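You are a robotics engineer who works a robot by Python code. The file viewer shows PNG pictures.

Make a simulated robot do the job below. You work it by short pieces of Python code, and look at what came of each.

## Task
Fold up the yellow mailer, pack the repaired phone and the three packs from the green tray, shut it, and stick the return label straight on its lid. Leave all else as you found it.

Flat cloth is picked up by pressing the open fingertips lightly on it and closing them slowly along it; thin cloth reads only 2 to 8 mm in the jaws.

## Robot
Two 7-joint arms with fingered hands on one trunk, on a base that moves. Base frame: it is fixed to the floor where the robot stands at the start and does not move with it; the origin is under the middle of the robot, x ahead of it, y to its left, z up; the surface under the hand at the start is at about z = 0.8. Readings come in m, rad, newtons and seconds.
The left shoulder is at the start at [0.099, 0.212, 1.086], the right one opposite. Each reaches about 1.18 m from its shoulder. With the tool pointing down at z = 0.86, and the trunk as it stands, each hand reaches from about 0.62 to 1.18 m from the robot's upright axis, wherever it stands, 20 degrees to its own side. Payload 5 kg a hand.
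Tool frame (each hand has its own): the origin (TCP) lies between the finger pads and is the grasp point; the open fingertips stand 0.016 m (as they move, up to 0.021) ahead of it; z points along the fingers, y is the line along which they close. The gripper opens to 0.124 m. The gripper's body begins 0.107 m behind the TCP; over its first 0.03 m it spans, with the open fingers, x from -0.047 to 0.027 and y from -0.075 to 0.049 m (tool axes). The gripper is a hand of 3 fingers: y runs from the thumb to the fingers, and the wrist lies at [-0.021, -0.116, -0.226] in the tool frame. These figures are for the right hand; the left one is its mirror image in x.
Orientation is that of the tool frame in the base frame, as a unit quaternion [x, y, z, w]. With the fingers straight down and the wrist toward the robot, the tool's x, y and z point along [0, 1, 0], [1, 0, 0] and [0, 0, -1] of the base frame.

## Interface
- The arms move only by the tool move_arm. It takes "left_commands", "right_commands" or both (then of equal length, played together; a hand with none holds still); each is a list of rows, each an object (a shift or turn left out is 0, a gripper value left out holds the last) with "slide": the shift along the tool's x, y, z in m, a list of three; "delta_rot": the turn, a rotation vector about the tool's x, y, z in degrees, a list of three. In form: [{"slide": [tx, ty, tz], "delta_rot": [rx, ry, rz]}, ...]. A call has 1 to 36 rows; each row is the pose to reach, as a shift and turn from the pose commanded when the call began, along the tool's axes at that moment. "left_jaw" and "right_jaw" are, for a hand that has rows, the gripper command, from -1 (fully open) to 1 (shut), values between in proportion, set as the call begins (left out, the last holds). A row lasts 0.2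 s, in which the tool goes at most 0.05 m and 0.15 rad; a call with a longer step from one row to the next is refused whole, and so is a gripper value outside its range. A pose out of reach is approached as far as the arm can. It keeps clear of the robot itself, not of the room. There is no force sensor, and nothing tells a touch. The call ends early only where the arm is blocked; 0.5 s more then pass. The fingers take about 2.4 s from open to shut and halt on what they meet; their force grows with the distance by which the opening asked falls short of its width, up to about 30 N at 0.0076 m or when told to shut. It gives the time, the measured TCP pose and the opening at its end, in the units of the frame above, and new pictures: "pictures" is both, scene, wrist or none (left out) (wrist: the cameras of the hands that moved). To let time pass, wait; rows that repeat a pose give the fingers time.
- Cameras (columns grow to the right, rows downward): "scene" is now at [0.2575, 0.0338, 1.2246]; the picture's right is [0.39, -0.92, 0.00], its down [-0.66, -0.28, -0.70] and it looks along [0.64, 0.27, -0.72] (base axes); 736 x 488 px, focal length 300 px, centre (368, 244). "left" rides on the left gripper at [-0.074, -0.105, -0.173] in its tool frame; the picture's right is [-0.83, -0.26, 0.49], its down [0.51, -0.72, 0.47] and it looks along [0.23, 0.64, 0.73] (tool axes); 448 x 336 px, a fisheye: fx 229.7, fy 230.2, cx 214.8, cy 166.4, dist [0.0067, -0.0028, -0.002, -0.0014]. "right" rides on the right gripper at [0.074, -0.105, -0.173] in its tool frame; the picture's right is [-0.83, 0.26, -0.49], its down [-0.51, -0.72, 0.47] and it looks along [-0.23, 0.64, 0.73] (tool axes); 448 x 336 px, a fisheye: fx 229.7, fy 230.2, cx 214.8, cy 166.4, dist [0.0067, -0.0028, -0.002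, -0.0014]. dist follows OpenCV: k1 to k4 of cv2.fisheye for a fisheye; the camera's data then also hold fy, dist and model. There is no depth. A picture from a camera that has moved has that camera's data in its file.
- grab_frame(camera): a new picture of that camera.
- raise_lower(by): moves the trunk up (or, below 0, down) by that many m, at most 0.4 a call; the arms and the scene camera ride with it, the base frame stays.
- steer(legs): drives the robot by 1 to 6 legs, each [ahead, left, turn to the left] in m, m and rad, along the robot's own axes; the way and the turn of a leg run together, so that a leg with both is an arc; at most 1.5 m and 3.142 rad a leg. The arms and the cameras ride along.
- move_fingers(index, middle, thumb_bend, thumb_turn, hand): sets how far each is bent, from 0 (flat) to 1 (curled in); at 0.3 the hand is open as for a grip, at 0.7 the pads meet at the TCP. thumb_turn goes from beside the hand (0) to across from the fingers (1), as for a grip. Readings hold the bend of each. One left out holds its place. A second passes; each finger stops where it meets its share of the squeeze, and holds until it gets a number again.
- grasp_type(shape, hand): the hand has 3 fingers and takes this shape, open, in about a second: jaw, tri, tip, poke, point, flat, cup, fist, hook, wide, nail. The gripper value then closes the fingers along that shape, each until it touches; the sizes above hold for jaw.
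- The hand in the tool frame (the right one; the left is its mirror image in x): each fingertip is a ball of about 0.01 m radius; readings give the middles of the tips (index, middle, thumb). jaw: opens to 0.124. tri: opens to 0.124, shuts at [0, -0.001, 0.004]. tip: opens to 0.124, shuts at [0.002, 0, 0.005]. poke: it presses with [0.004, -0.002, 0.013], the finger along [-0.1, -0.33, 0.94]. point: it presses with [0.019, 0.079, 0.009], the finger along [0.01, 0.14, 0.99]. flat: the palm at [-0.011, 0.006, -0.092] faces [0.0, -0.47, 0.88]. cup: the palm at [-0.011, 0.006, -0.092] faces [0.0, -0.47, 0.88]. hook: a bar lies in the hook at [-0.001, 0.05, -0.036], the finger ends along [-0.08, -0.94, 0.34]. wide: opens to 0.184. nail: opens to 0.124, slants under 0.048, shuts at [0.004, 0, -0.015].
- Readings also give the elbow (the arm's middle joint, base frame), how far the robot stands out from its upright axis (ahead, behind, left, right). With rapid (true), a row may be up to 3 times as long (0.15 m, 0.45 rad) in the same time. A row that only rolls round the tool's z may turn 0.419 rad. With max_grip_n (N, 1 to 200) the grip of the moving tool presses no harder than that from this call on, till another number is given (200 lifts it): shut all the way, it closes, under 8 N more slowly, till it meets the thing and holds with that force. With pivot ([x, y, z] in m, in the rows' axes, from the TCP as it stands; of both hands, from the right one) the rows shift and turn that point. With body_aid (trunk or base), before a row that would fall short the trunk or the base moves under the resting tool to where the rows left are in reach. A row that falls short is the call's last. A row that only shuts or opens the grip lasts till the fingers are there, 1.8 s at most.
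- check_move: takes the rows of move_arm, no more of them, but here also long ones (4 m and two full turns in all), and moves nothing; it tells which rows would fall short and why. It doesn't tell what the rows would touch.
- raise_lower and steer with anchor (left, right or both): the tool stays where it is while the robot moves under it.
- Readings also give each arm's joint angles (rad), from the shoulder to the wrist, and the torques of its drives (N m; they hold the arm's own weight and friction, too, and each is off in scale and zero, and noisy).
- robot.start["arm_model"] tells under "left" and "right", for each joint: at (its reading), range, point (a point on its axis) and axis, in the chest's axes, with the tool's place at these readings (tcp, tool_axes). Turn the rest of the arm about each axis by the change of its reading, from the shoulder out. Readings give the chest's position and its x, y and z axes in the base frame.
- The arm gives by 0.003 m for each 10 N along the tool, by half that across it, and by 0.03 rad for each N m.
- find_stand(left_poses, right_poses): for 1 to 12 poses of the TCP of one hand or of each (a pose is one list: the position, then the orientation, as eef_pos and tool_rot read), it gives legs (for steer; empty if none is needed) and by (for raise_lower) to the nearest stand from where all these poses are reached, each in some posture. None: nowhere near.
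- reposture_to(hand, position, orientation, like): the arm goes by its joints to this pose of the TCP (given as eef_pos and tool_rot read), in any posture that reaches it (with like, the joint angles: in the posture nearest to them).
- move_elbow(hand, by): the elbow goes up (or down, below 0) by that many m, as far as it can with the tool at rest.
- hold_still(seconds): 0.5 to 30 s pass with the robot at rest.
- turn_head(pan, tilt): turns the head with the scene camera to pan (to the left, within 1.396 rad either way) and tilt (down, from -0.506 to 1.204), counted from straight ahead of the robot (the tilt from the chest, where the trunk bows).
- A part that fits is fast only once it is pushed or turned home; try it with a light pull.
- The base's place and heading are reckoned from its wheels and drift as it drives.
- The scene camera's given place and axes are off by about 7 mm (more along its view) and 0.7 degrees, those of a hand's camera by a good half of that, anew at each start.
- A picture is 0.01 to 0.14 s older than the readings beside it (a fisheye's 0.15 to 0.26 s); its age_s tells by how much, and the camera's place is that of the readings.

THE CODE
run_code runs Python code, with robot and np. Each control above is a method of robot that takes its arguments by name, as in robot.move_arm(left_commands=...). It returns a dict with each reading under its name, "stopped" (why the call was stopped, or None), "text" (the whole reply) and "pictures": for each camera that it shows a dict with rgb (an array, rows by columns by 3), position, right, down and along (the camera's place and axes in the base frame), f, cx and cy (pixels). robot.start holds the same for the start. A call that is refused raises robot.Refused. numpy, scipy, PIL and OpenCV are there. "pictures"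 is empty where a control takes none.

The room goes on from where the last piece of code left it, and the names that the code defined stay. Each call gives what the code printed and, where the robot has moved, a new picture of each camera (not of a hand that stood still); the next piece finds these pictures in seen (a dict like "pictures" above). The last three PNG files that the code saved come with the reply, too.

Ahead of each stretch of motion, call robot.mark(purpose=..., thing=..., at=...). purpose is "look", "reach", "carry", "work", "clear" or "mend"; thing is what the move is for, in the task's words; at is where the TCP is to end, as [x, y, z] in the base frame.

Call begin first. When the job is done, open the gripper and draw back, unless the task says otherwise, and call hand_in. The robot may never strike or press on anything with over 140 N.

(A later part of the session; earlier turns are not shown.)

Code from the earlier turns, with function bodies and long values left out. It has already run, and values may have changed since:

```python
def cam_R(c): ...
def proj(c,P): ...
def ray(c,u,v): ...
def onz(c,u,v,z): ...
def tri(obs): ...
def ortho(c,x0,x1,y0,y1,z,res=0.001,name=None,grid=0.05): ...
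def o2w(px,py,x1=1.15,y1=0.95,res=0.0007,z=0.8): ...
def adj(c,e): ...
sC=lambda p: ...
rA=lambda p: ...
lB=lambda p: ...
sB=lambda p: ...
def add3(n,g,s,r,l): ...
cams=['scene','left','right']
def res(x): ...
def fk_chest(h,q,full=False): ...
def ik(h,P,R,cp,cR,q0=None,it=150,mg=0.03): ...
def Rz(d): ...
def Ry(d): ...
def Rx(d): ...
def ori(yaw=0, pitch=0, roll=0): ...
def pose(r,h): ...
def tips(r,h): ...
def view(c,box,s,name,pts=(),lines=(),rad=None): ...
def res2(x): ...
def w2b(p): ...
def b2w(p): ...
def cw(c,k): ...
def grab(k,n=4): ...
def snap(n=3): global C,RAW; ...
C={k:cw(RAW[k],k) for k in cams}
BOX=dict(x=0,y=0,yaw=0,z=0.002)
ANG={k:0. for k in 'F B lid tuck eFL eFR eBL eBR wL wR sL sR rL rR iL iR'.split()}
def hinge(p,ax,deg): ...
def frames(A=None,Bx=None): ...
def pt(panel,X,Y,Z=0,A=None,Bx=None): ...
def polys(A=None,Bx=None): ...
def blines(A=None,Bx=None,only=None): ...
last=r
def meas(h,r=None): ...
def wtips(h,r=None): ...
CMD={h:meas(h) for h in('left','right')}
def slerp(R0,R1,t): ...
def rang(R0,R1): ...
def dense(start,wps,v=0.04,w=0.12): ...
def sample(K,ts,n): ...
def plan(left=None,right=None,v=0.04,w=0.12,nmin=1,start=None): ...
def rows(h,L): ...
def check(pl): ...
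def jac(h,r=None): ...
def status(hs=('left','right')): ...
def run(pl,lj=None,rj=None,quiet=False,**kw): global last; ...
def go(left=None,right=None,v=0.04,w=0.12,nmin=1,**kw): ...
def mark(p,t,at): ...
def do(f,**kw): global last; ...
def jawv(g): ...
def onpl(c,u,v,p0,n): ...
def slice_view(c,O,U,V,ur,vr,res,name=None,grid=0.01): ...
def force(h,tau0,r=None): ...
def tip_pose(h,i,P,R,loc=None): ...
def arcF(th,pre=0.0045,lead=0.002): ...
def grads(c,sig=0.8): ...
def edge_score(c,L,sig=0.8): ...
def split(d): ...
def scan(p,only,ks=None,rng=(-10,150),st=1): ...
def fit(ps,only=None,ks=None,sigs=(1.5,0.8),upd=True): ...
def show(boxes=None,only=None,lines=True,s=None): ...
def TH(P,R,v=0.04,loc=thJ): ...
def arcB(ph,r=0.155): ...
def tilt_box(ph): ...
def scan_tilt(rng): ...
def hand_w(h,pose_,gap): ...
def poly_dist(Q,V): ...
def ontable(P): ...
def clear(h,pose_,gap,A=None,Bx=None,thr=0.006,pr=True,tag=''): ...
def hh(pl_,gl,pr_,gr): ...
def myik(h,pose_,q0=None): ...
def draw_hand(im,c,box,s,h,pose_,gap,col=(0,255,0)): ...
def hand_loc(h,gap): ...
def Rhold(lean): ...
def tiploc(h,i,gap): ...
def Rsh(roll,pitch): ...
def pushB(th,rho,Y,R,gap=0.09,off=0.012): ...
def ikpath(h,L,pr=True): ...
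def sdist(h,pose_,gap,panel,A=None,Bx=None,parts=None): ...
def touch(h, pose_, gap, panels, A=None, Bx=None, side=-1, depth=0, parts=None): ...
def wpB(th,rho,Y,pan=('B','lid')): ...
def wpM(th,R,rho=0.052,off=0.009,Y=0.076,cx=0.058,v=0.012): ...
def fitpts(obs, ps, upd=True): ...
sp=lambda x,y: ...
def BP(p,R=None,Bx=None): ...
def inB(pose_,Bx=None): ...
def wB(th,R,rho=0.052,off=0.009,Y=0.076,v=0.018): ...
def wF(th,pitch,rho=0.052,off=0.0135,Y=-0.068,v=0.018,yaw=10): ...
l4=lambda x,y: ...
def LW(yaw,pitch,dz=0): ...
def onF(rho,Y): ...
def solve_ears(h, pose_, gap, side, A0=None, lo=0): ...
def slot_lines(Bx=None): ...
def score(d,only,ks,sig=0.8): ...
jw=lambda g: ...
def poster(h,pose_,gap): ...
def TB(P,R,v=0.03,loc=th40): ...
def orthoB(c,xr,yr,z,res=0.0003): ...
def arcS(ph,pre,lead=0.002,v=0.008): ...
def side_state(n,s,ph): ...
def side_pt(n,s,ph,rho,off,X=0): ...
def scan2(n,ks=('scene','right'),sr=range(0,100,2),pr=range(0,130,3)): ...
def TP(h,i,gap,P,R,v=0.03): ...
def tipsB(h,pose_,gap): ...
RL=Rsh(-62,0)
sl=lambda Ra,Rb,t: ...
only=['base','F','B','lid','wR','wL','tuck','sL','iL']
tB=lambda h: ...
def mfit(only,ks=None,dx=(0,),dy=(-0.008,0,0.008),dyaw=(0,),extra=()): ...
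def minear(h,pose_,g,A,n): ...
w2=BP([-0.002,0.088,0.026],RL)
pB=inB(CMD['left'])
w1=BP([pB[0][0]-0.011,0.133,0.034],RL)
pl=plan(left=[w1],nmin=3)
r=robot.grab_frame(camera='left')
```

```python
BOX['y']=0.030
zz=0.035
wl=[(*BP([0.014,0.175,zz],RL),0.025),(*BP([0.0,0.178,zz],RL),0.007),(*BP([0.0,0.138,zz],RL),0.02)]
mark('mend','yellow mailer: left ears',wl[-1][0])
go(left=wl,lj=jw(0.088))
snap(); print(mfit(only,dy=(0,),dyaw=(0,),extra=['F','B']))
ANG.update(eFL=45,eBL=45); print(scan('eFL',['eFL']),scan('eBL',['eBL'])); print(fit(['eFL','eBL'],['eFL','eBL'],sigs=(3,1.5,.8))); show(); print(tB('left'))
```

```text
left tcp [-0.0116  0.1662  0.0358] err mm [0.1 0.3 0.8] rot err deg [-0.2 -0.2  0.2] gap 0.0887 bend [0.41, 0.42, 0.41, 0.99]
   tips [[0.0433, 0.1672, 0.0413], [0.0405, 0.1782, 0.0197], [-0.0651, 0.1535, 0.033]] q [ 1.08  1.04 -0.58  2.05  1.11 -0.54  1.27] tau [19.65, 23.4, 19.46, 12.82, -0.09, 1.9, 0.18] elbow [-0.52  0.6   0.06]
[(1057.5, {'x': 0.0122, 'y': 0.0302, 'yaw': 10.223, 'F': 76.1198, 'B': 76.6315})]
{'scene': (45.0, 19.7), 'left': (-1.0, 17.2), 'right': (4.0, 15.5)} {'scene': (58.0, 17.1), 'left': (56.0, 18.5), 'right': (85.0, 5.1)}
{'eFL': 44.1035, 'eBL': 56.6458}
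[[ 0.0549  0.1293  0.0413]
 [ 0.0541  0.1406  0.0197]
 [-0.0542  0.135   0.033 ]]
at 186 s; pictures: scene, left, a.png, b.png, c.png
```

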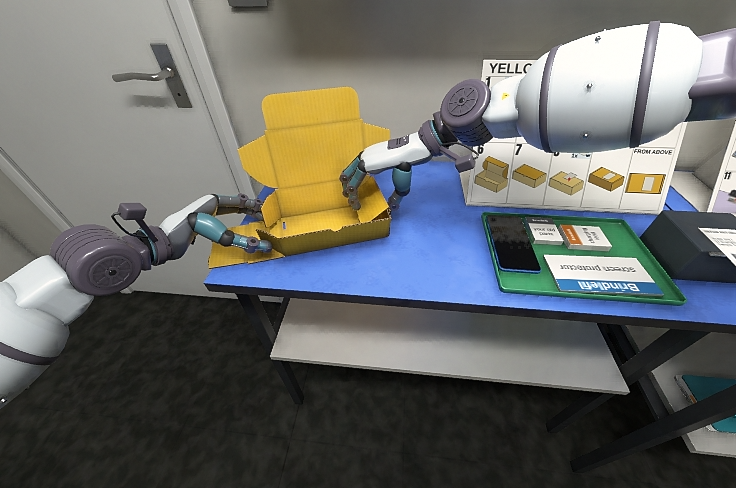

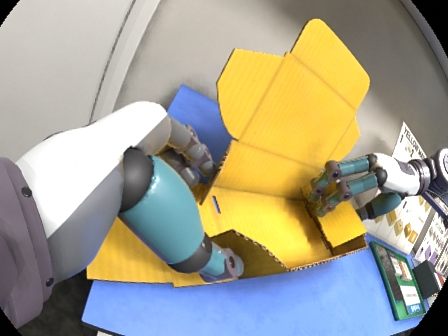

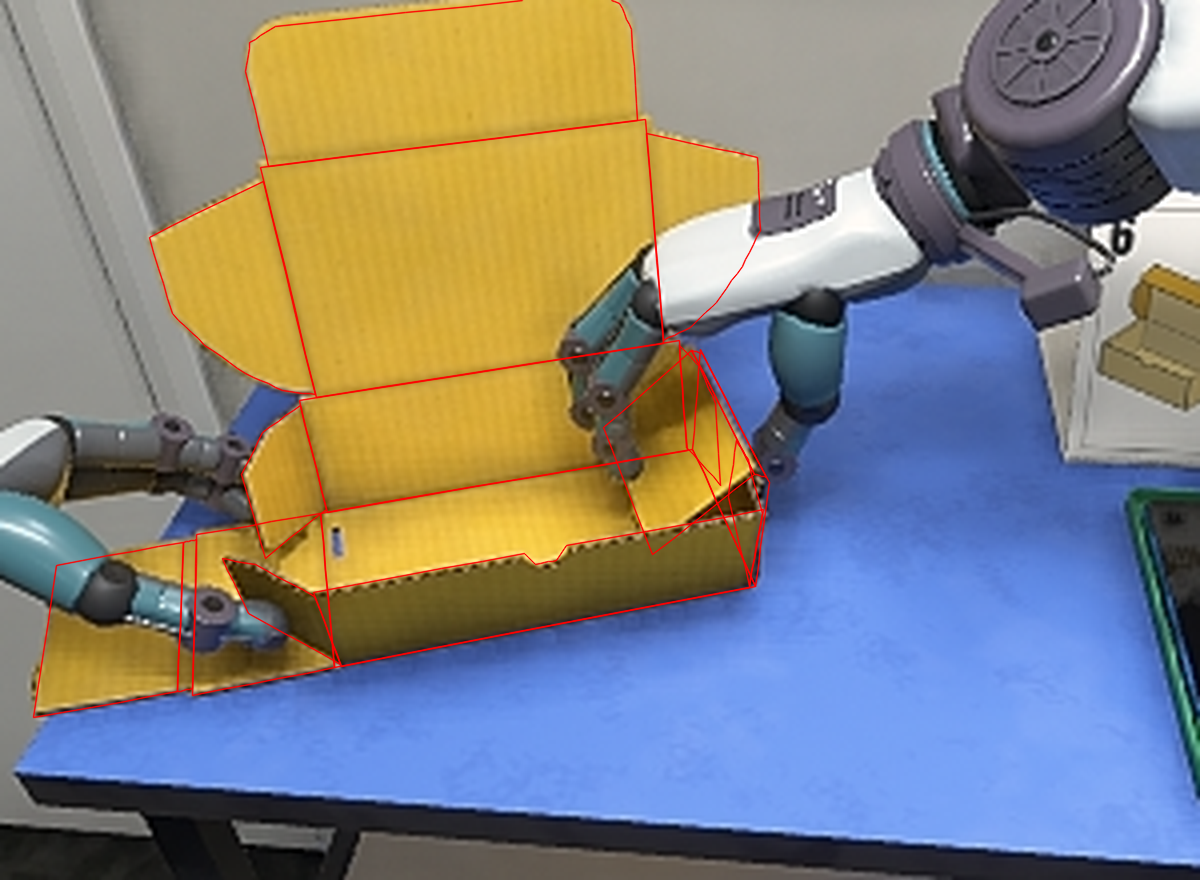

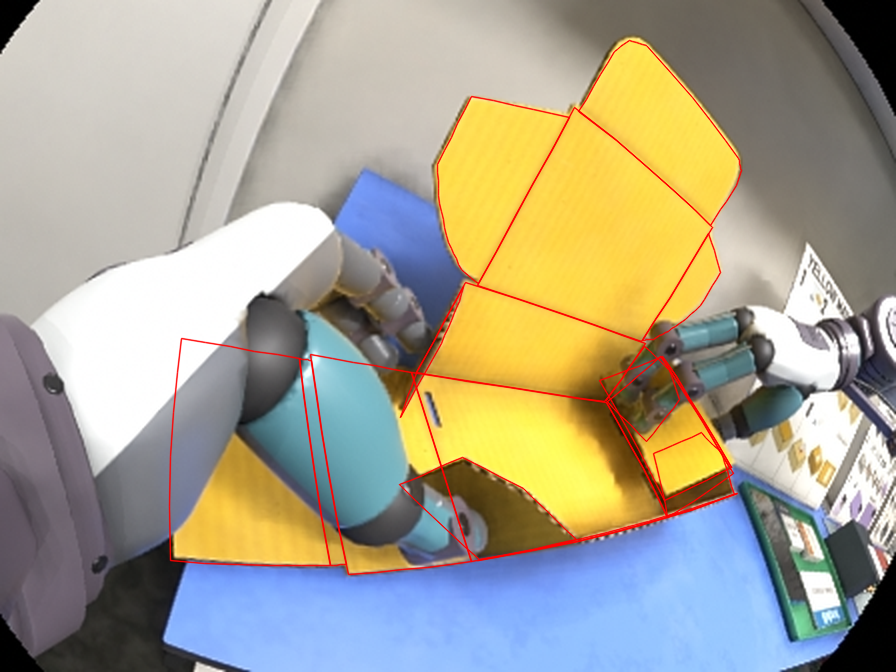

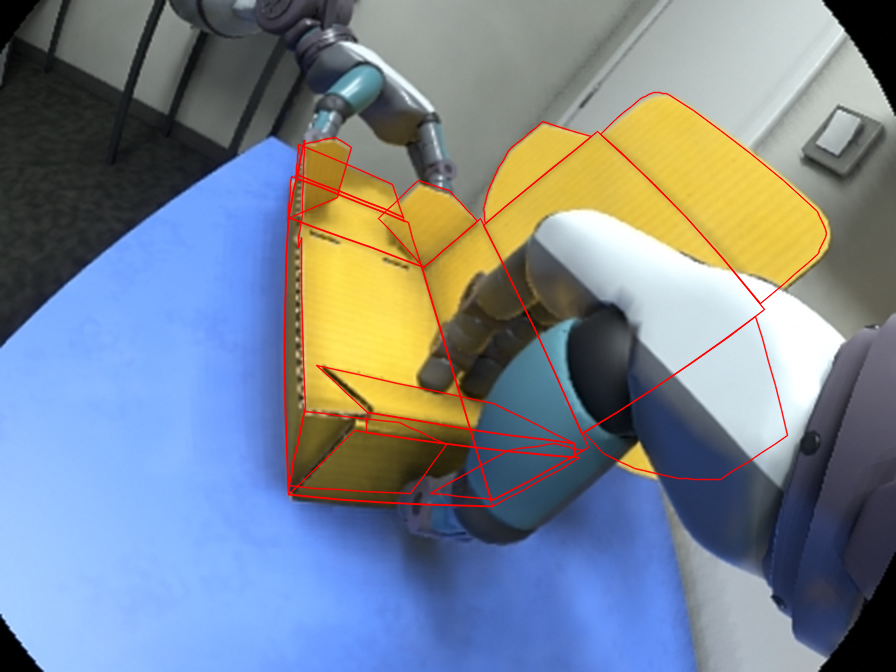

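```python
wl=[(*BP([-0.001,0.122,zz],RL),0.004),(*BP([-0.001,0.078,zz],RL),0.012)]
mark('work','yellow mailer: left ears',wl[-1][0])
go(left=wl,lj=jw(0.042))
snap(); print(mfit(only,dy=(0,),dyaw=(0,),extra=['F','B']))
ANG.update(eFL=138,eBL=138); print(scan('eFL',['eFL']),scan('eBL',['eBL'])); print(fit(['eFL','eBL'],['eFL','eBL'],sigs=(3,1.5,.8))); show(); print(tB('left'))
```

```text
left tcp [-0.0014  0.1058  0.0361] err mm [ 1.3 -1.   1.1] rot err deg [-0.2 -0.2 -0.1] gap 0.0415 bend [0.59, 0.61, 0.58, 1.0]
   tips [[0.0263, 0.1033, 0.0419], [0.0232, 0.1149, 0.0217], [-0.0256, 0.0986, 0.0364]] q [ 1.13  0.9  -0.6   2.06  0.93 -0.64  1.38] tau [20.71, 19.76, 17.62, 13.15, -0.11, 1.74, 0.23] elbow [-0.49  0.57  0.02]
[(983.5, {'x': 0.0124, 'y': 0.0311, 'yaw': 10.2569, 'F': 75.4668, 'B': 73.8592})]
{'scene': (72.0, 9.0), 'left': (-1.0, 20.7), 'right': (4.0, 10.4)} {'scene': (144.0, 7.6), 'left': (55.0, 7.2), 'right': (148.0, 13.8)}
{'eFL': 141.8034, 'eBL': 147.303}
[[ 0.0265  0.0686  0.0419]
 [ 0.0256  0.0806  0.0217]
 [-0.0254  0.0732  0.0364]]
at 189 s; pictures: scene, left, a.png, b.png, c.png
```

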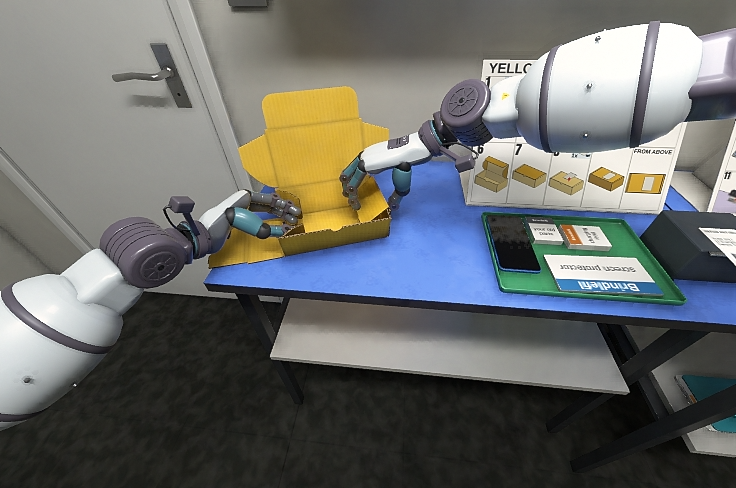

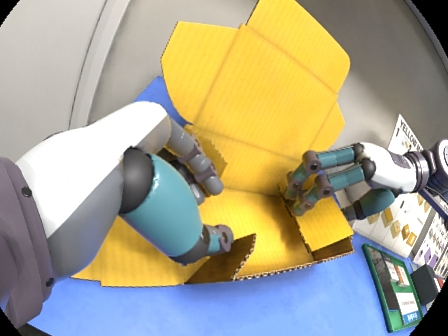

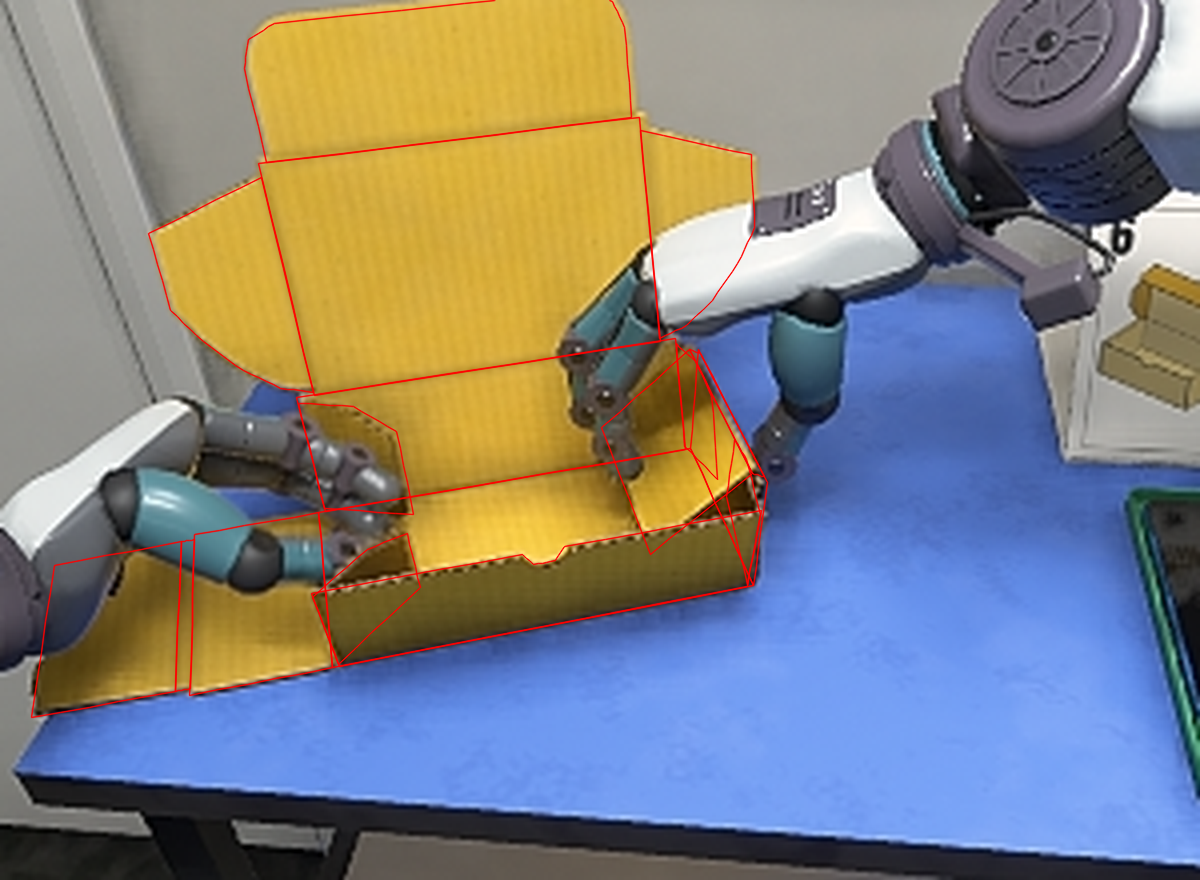

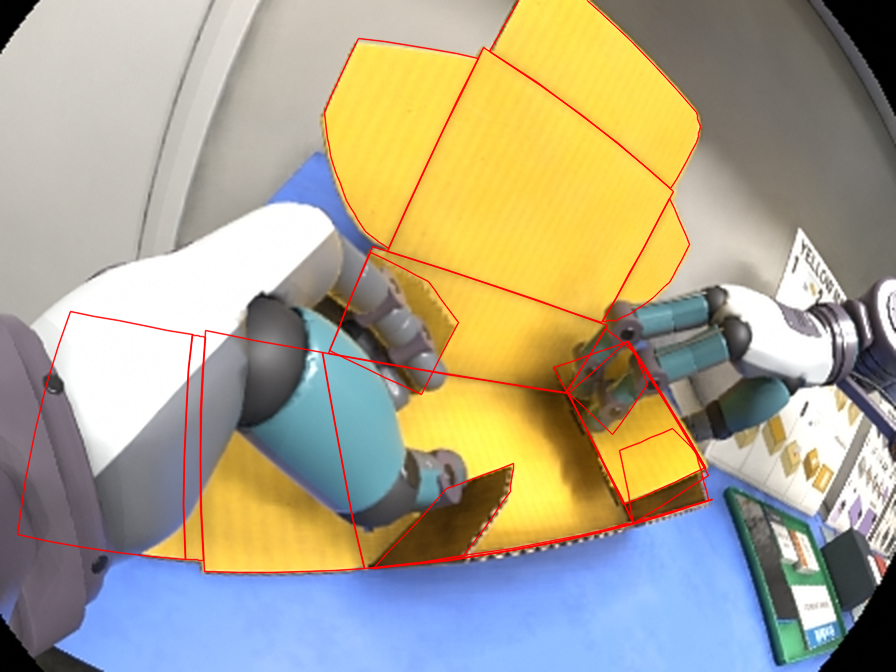

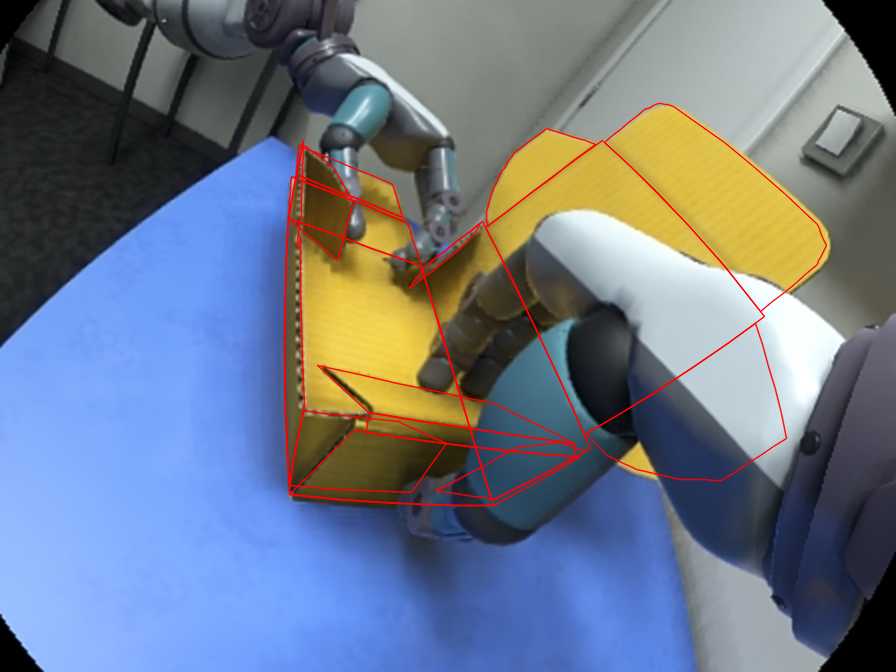

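```python
ANG.update(eFL=80,eBL=82)
for roll,pit in ((-62,0),(-66,8),(-72,8),(-72,14)):
  for Y,z in ((0.092,0.038),(0.097,0.038),(0.097,0.044)):
    p=BP([0,Y,z],Rsh(roll,pit))
    Pp,Rr,Nn=hand_w('left',(np.array([0,Y,z]),Rsh(roll,pit)),0.134)
    print(roll,pit,Y,z,[Pp[Nn==n][0].round(3).tolist() for n in('ix3','md3','th3')])
    print('    shut',clear('left',p,0.134,dict(F=90,B=90),thr=0.005,pr=False))
    print('    open',clear('left',p,0.184,thr=0.008,pr=False))
```

```text
-62 0 0.092 0.038 [[0.076, 0.087, 0.045], [0.076, 0.099, 0.023], [-0.077, 0.093, 0.038]]
    shut ['th3-F(out) -1', 'ix2-B(out) -4', 'th3-eFL(out) 0', 'ix2-eBL(out) -5', 'ix2-wL(in) 4']
    open ['ix3-B(out) 4', 'ix2-eBL(out) 4', 'ix2-wL(out) 2']
-62 0 0.097 0.038 [[0.076, 0.092, 0.045], [0.076, 0.104, 0.023], [-0.077, 0.098, 0.038]]
    shut ['th3-F(out) 0', 'ix3-B(out) -3', 'th3-eFL(out) 1', 'ix3-eBL(out) -2']
    open ['ix3-eBL(out) 8', 'ix2-wL(out) 5']
-62 0 0.097 0.044 [[0.076, 0.092, 0.051], [0.076, 0.104, 0.029], [-0.077, 0.098, 0.044]]
    shut ['th3-F(out) 0', 'ix3-B(out) -3', 'th3-eFL(out) 1', 'ix3-eBL(out) -2', 'ix2-wL(in) 2']
    open ['ix3-B(out) 8', 'ix3-eBL(out) 7', 'ix2-wL(out) 0']
-66 8 0.092 0.038 [[0.076, 0.098, 0.049], [0.076, 0.107, 0.027], [-0.077, 0.083, 0.034]]
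    shut ['th3-F(out) 1', 'ix3-B(out) -2', 'th2-eFL(out) 2', 'ix3-eBL(out) -2']
    open ['ix3-wL(out) 7']
-66 8 0.097 0.038 [[0.076, 0.103, 0.049], [0.076, 0.112, 0.027], [-0.077, 0.088, 0.034]]
    shut ['th3-F(out) 1', 'ix3-B(out) -1', 'th3-eFL(out) 2', 'ix3-eBL(out) -0']
    open []
-66 8 0.097 0.044 [[0.076, 0.103, 0.055], [0.076, 0.112, 0.033], [-0.077, 0.088, 0.04]]
    shut ['th3-F(out) 1', 'ix3-B(out) -1', 'th3-eFL(out) 2', 'ix3-eBL(out) -0', 'ix3-wL(out) 5']
    open ['ix3-wL(out) 5']
-72 8 0.092 0.038 [[0.076, 0.099, 0.049], [0.076, 0.106, 0.026], [-0.077, 0.083, 0.035]]
    shut ['th3-F(out) 1', 'ix3-B(out) -2', 'th3-eFL(out) 2', 'ix3-eBL(out) -1']
    open []
-72 8 0.097 0.038 [[0.076, 0.104, 0.049], [0.076, 0.111, 0.026], [-0.077, 0.088, 0.035]]
    shut ['th3-F(out) 1', 'ix3-B(out) 0', 'th3-eFL(out) 2', 'ix3-eBL(out) 1']
    open []
-72 8 0.097 0.044 [[0.076, 0.104, 0.055], [0.076, 0.111, 0.032], [-0.077, 0.088, 0.041]]
    shut ['th3-F(out) 1', 'ix3-B(out) 0', 'th3-eFL(out) 2', 'ix3-eBL(out) 1']
    open []
-72 14 0.092 0.038 [[0.074, 0.106, 0.051], [0.074, 0.114, 0.028], [-0.075, 0.075, 0.032]]
    shut ['th3-F(out) -1', 'ix3-B(out) 0', 'th2-eFL(out) 3', 'ix3-eBL(out) -0']
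    open ['th2-F(out) 8']
-72 14 0.097 0.038 [[0.074, 0.111, 0.051], [0.074, 0.119, 0.028], [-0.075, 0.08, 0.032]]
    shut ['th3-F(out) -1', 'ix3-B(out) 2', 'th2-eFL(out) 3', 'ix3-eBL(out) 3']
    open []
-72 14 0.097 0.044 [[0.074, 0.111, 0.057], [0.074, 0.119, 0.034], [-0.075, 0.08, 0.038]]
    shut ['th3-F(out) -1', 'ix3-B(out) 2', 'th2-eFL(out) 3', 'ix3-eBL(out) 3']
    open []
at 189 s; pictures: none, as the robot has not moved
```

```python
RS=Rsh(-66,4)
wl=[(*BP([-0.001,0.112,0.036],RL),0.034),(*BP([0,0.138,0.038],RL),0.02),(*BP([0.001,0.14,0.038],RS),0.0004),(*BP([0.002,0.091,0.038],RS),0.017)]
pl=plan(left=wl); print(len(pl['left']))
mark('reach','yellow mailer: front and back walls',wl[-1][0])
run(pl,lj=-1)
snap(); print(mfit(only,dy=(0,),dyaw=(0,),extra=['F','B']))
print(fit(['eFL','eBL'],['eFL','eBL'],sigs=(3,1.5,.8))); show(); print(tB('left'))
```

```text
11
left tcp [-0.0006  0.1188  0.0376] err mm [ 1.2 -2.2 -0.4] rot err deg [-0.1 -0.1  0.2] gap 0.1842 bend [0.15, 0.16, 0.0, 1.0]
   tips [[0.0932, 0.1574, 0.056], [0.0927, 0.167, 0.0344], [-0.1061, 0.1111, 0.0422]] q [ 1.02  0.88 -0.52  2.08  0.83 -0.59  1.46] tau [19.66, 21.75, 17.58, 14.21, -0.21, 1.8, 0.1] elbow [-0.51  0.56  0.  ]
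[(1018.6, {'x': 0.0125, 'y': 0.0286, 'yaw': 10.2374, 'F': 75.7163, 'B': 74.0858})]
{'eFL': 76.7001, 'eBL': 74.26}
[[ 0.1023  0.1124  0.056 ]
 [ 0.1035  0.122   0.0344]
 [-0.1021  0.1023  0.0422]]
at 192 s; pictures: scene, left, a.png, b.png, c.png
```

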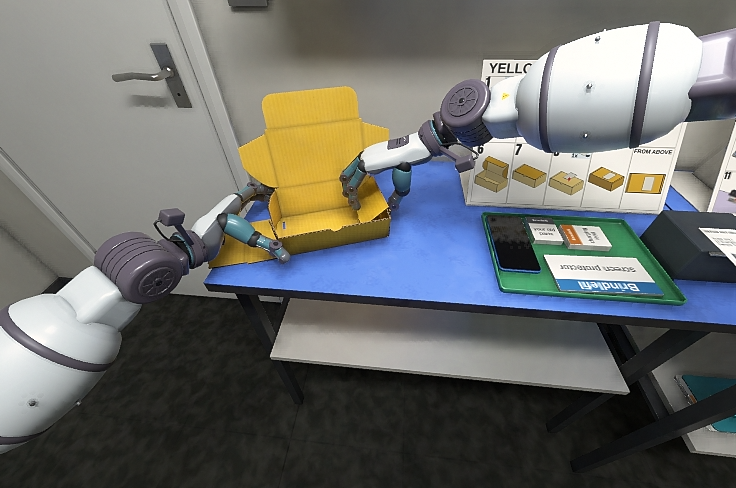

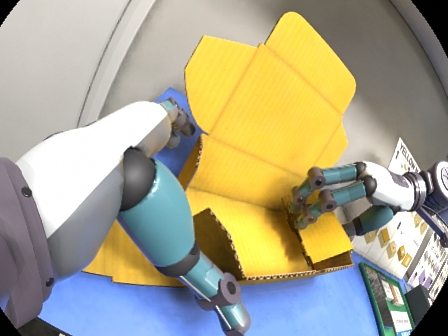

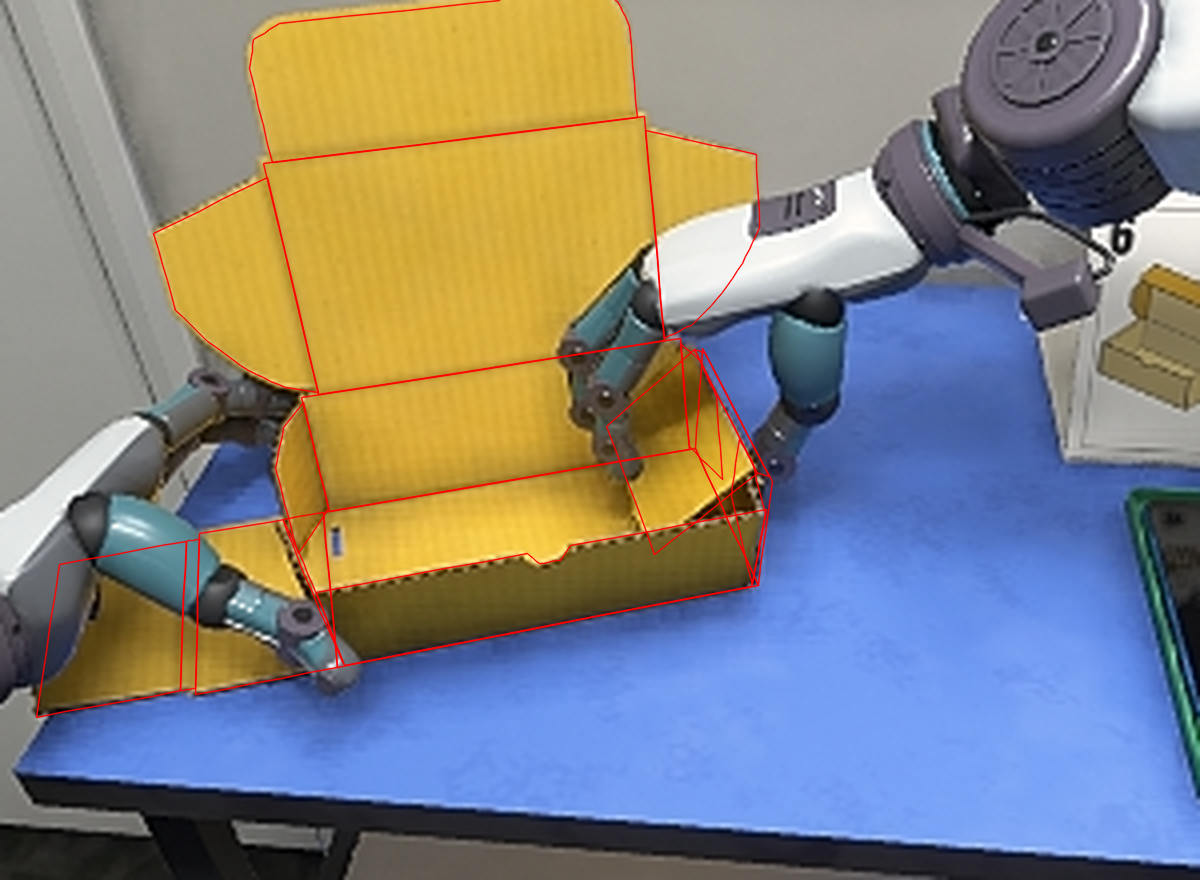

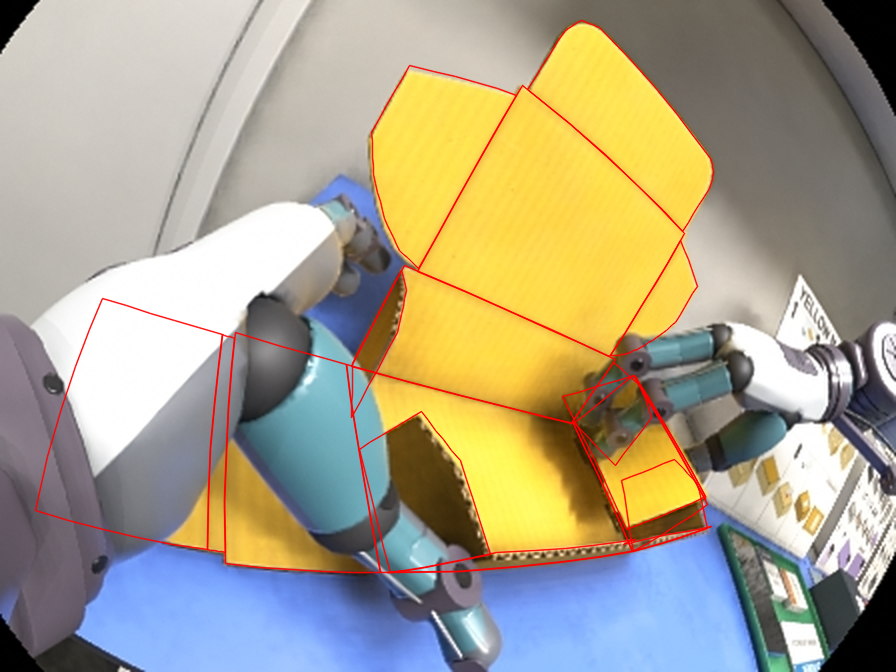

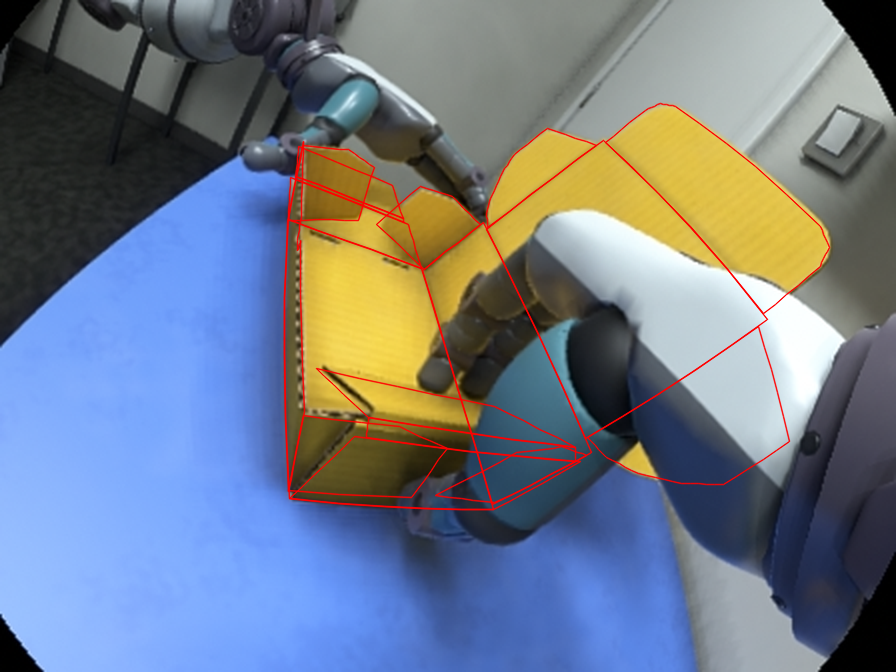

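```python
BOX['y']=0.030
pL=BP([0.002,0.089,0.038],RS)
pR0=CMD['right']; pR1=(pR0[0]+[0,0,0.015],pR0[1])
pl={'left':plan(left=[pL],nmin=2)['left']+[pL]*5,'right':[pR0]*2+plan(right=[pR1],nmin=3)['right']+[pR1]*2}
mark('work','yellow mailer: front and back walls',pL[0])
run(pl,lj=jw(0.124),rj=jw(0.05),max_grip_n=12)
snap(); ANG.update(F=88,B=88); print(mfit(only,dy=(0,),dyaw=(0,-3),extra=['F','B']))
print(fit(['eFL','eBL'],['eFL','eBL'],sigs=(3,1.5,.8))); r=scan2('R',ks=cams,sr=range(70,104,2),pr=range(90,184,2)); print(r); ANG.update(side_state('R',r[1],r[2])); show(); print(tB('left'),tB('right'))
```

```text
left tcp [-0.0002  0.1189  0.0384] err mm [1.1 1.  0.4] rot err deg [-0.2 -0.1  0.2] gap 0.1555 bend [0.27, 0.28, 0.0, 1.0]
   tips [[0.0769, 0.1363, 0.0482], [0.0742, 0.1419, 0.0254], [-0.0987, 0.1087, 0.0417]] q [ 1.02  0.88 -0.52  2.08  0.83 -0.59  1.46] tau [19.18, 18.31, 15.68, 14.03, -0.08, 1.79, 0.08] elbow [-0.51  0.56  0.  ]
right tcp [ 0.0288 -0.054   0.0499] err mm [ 2.6  0.4 -1.3] rot err deg [-0.   0.1 -0.1] gap 0.0512 bend [0.57, 0.51, 0.54, 1.0]
   tips [[0.027, -0.0227, 0.054], [0.0526, -0.0181, 0.055], [0.0235, -0.0883, 0.0381]] q [ 2.52  0.75 -2.12  1.7  -0.59  0.52  2.12] tau [43.1, -5.41, 18.76, -2.27, 1.3, -0.82, 0.09] elbow [-0.28 -0.52  0.38]
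[(946.9, {'x': 0.019, 'y': 0.0216, 'yaw': 8.8006, 'F': 77.6787, 'B': 92.3408}), (899.2, {'x': 0.0167, 'y': 0.0335, 'yaw': 8.7125, 'F': 77.6889, 'B': 90.532})]
{'eFL': 86.9262, 'eBL': 83.8549}
(np.float64(147.9), 94, 114)
[[ 0.0748  0.1045  0.0482]
 [ 0.073   0.1105  0.0254]
 [-0.1029  0.1041  0.0417]] [[ 0.0012 -0.045   0.054 ]
 [ 0.0272 -0.0444  0.055 ]
 [-0.0123 -0.1093  0.0381]]
at 193 s; pictures: scene, right, left, a.png, b.png, c.png
```

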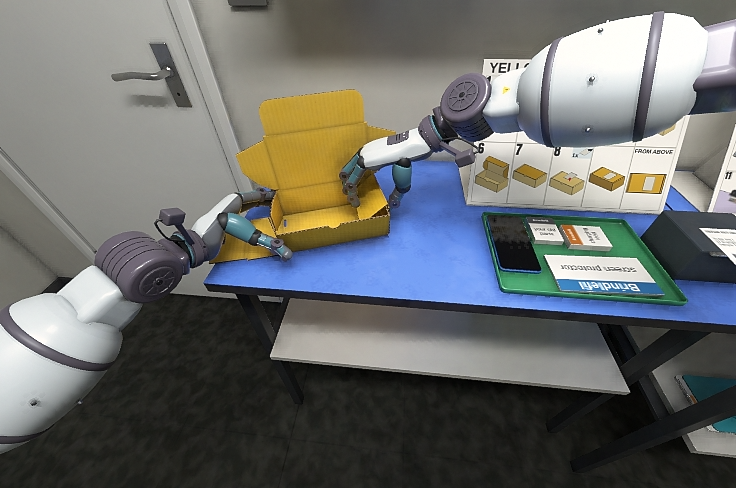

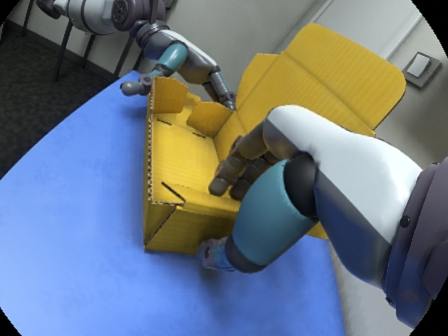

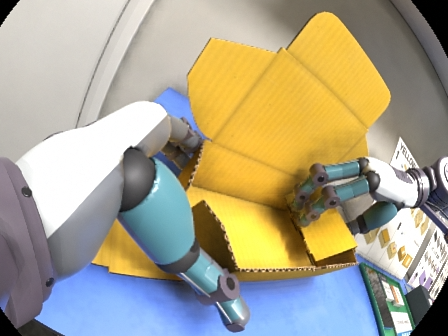

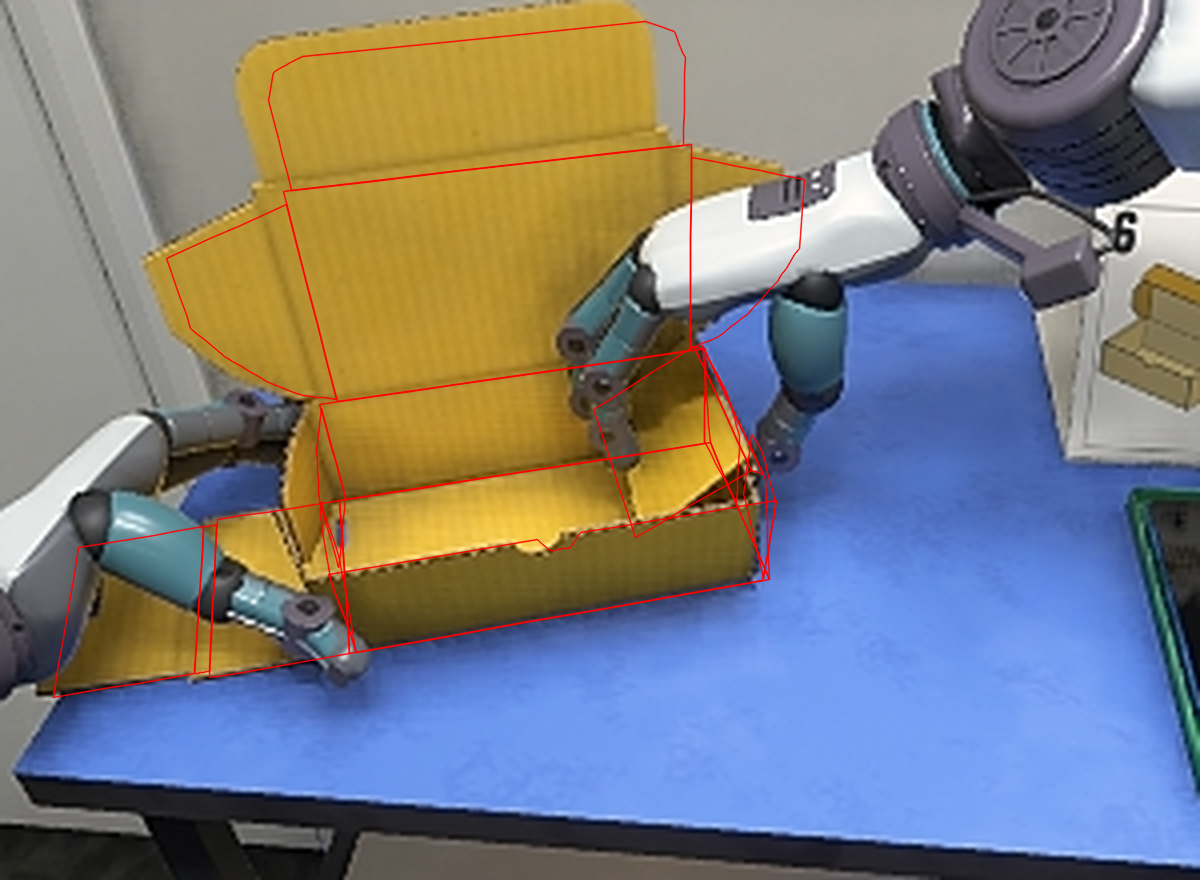

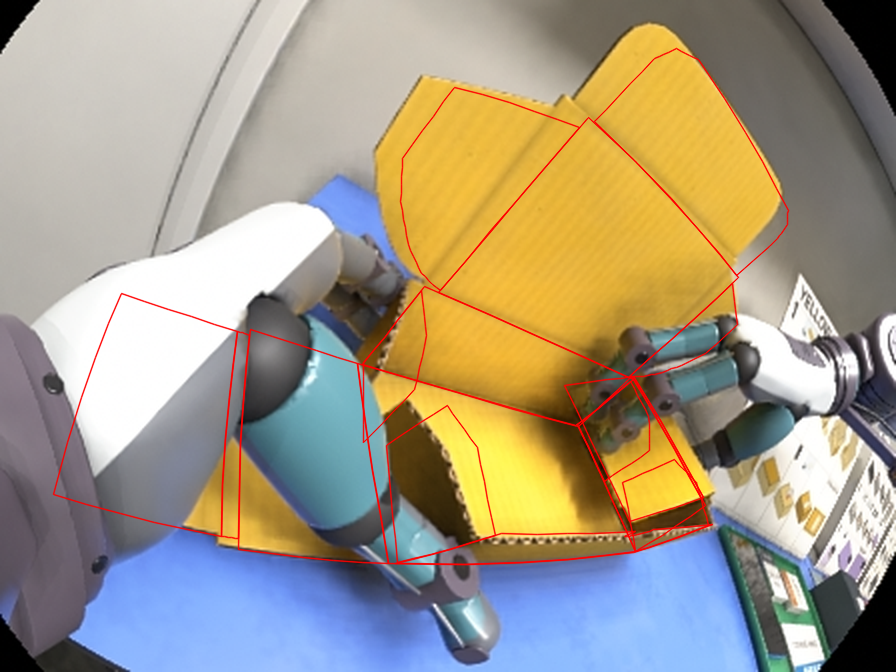

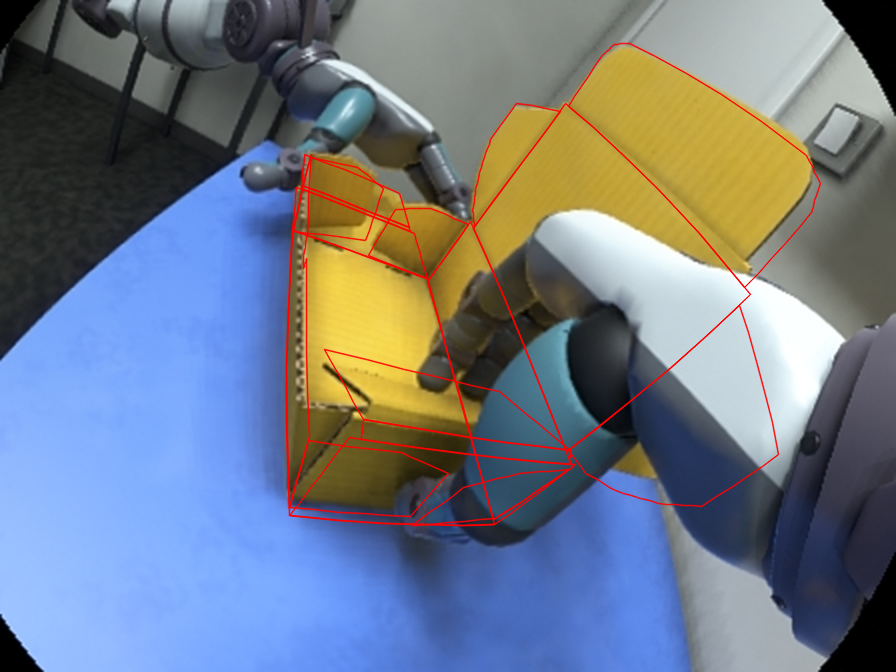

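```python
snap()
BOX.update(x=0.015,y=0.031,yaw=9,z=0.005,roll=-2,pitch=0); ANG.update(F=77,B=90,eFL=76,eBL=74)
only2=only+['eFL','eBL']
for k in range(2): print(fit(['x','y','yaw','z','roll','pitch','F','B'],only2,sigs=(2.5,1.5,0.8)), score({},only2,cams))
print(fit(['eFL','eBL','lid','tuck'],only2))
r=scan2('R',ks=cams,sr=range(70,104,2),pr=range(90,184,2)); print(r); ANG.update(side_state('R',r[1],r[2])); show(); print(tB('left'),tB('right'))
```

```text
{'x': 0.0169, 'y': 0.0246, 'yaw': 7.5345, 'z': 0.0064, 'roll': -2.9064, 'pitch': 0.9779, 'F': 75.2782, 'B': 91.1566} 1180.071042736895
{'x': 0.0167, 'y': 0.0247, 'yaw': 7.5057, 'z': 0.0063, 'roll': -2.9909, 'pitch': 0.7248, 'F': 75.6891, 'B': 90.8134} 1176.6012705370304
{'eFL': 73.0674, 'eBL': 68.9586, 'lid': -0.5209, 'tuck': 6.0172}
(np.float64(202.9), 88, 128)
[[ 0.0743  0.1028  0.0482]
 [ 0.0723  0.1087  0.0254]
 [-0.1034  0.0984  0.0417]] [[ 0.0041 -0.0483  0.054 ]
 [ 0.03   -0.0472  0.055 ]
 [-0.008  -0.1129  0.0381]]
at 193 s; pictures: a.png, b.png, c.png
```

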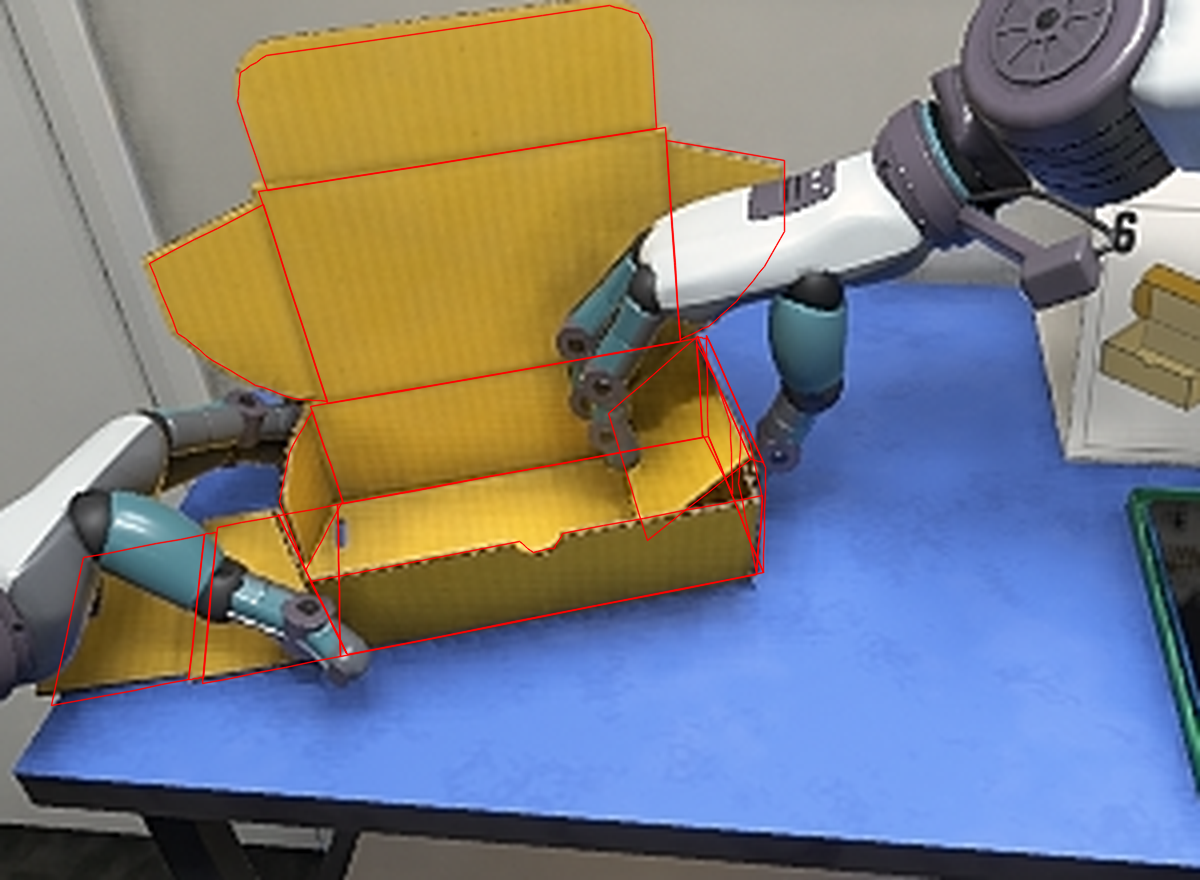

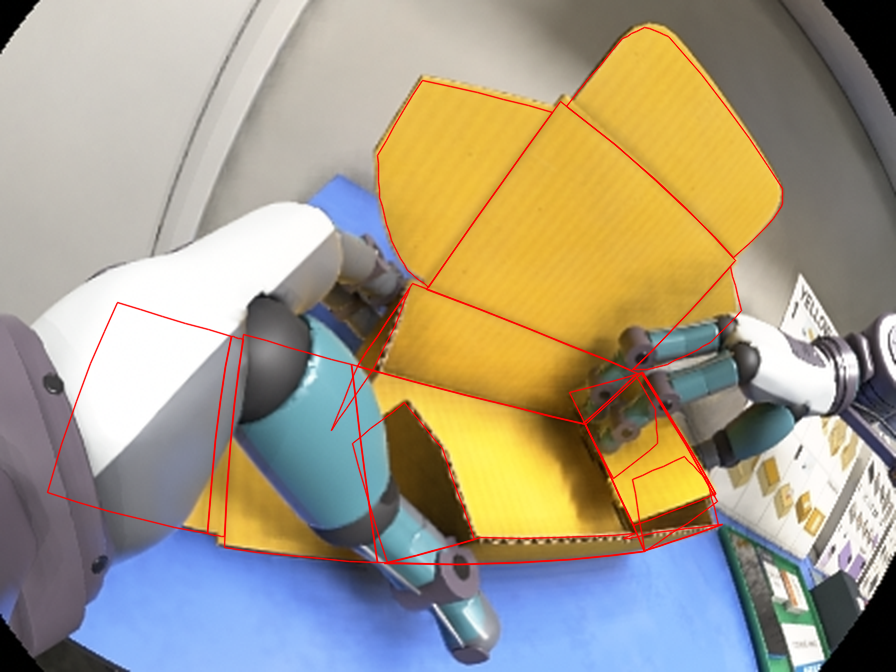

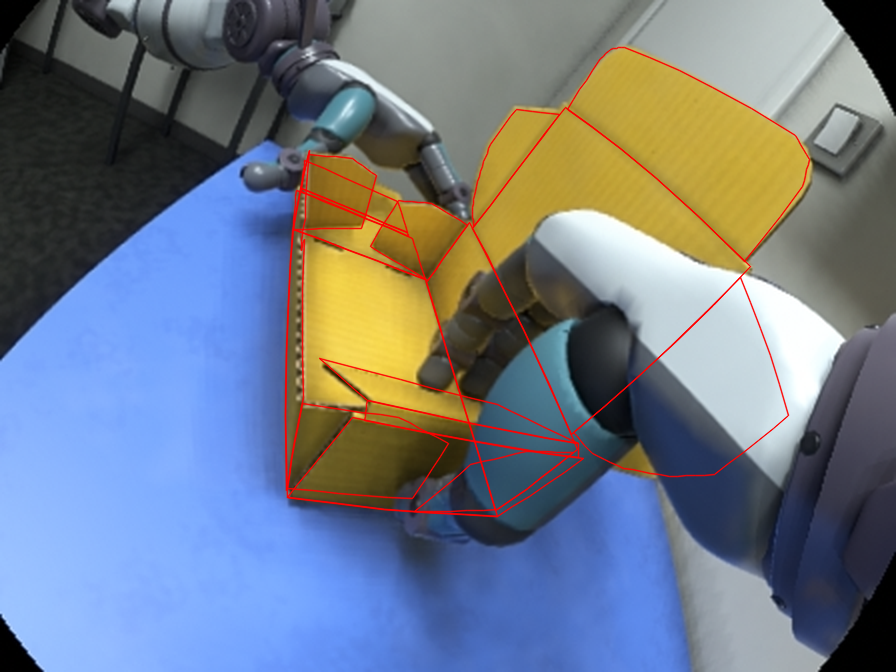

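```python
Bold=dict(x=0.0125,y=0.030,yaw=10.24)
BOX.update(x=0.0468,y=0.0347,yaw=-9.12,z=0.003,roll=0,pitch=0)
pR=TP('right',3,0.057,side_pt('R',89,112,0.052,0.0145),ori(86,14))
print(pR[0],CMD['right'][0],tipsB('right',pR,0.057))
mid=dict(x=0.0297,y=0.0338,yaw=0.56)
wl=[BP([0.002,0.089,0.038],RS,mid),BP([0.001,0.088,0.038],RS)]
pl=plan(left=wl,nmin=6); pl['right']=plan(right=[pR[:2]],nmin=4)['right']+[pR[:2]]*2
ikpath('left',pl['left'])
mark('mend','yellow mailer: front wall',wl[-1][0])
run(pl,rj=jw(0.057))
snap(); ANG.update(F=88,B=90,lid=0); print(mfit(only,dy=(-0.005,0,0.005),dyaw=(0,),extra=['F','B']))
print(fit(['eFL','eBL'],['eFL','eBL'],sigs=(3,1.5,.8))); r=scan2('R',ks=cams,sr=range(70,104,2),pr=range(90,184,2)); print(r); ANG.update(side_state('R',r[1],r[2])); show(); print(tB('left'),tB('right'))
```

```text
[ 0.0261 -0.0518  0.0649] [ 0.0262 -0.0544  0.0512] [[-0.012  -0.0494  0.0694]
 [ 0.012  -0.051   0.0694]
 [-0.0093 -0.1255  0.0526]]
left end q [ 1.32  0.85 -0.7   1.7   1.75 -0.64  0.55] worst 0.0002 elbow [-0.42  0.55  0.05]
left tcp [0.0631 0.1208 0.036 ] err mm [ 1.3 -0.6 -2. ] rot err deg [0.  0.  0.1] gap 0.1569 bend [0.31, 0.29, 0.0, 1.0]
   tips [[0.1364, 0.1102, 0.0442], [0.1389, 0.1181, 0.0229], [-0.0298, 0.1412, 0.0385]] q [ 1.34  0.86 -0.73  1.7   1.77 -0.62  0.55] tau [26.04, 17.14, 20.61, 12.0, 1.04, 1.51, 0.19] elbow [-0.42  0.55  0.05]
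right tcp [ 0.0275 -0.0516  0.0638] err mm [ 1.3  0.2 -1.1] rot err deg [ 0.   0.2 -0.1] gap 0.0545 bend [0.55, 0.52, 0.52, 1.0]
   tips [[0.0271, -0.0166, 0.0672], [0.0516, -0.018, 0.0683], [0.022, -0.088, 0.0516]] q [ 2.54  0.74 -2.12  1.71 -0.58  0.53  2.14] tau [41.81, -3.21, 18.26, -3.68, 1.02, -0.71, 0.0] elbow [-0.28 -0.52  0.4 ]
[(1032.6, {'x': 0.0444, 'y': 0.029, 'yaw': -9.8216, 'F': 88.6378, 'B': 88.4141}), (1024.6, {'x': 0.0441, 'y': 0.0301, 'yaw': -9.5925, 'F': 89.0411, 'B': 89.8366}), (1024.1, {'x': 0.0444, 'y': 0.0301, 'yaw': -9.5724, 'F': 88.6429, 'B': 89.8459})]
{'eFL': 77.8693, 'eBL': 75.5517}
(np.float64(213.6), 88, 106)
[[ 0.0768  0.0957  0.0442]
 [ 0.0779  0.1039  0.0229]
 [-0.0923  0.0979  0.0385]] [[-0.0093 -0.0479  0.0672]
 [ 0.0151 -0.0451  0.0683]
 [-0.0021 -0.1191  0.0516]]
at 196 s; pictures: scene, right, left, a.png, b.png, c.png
```

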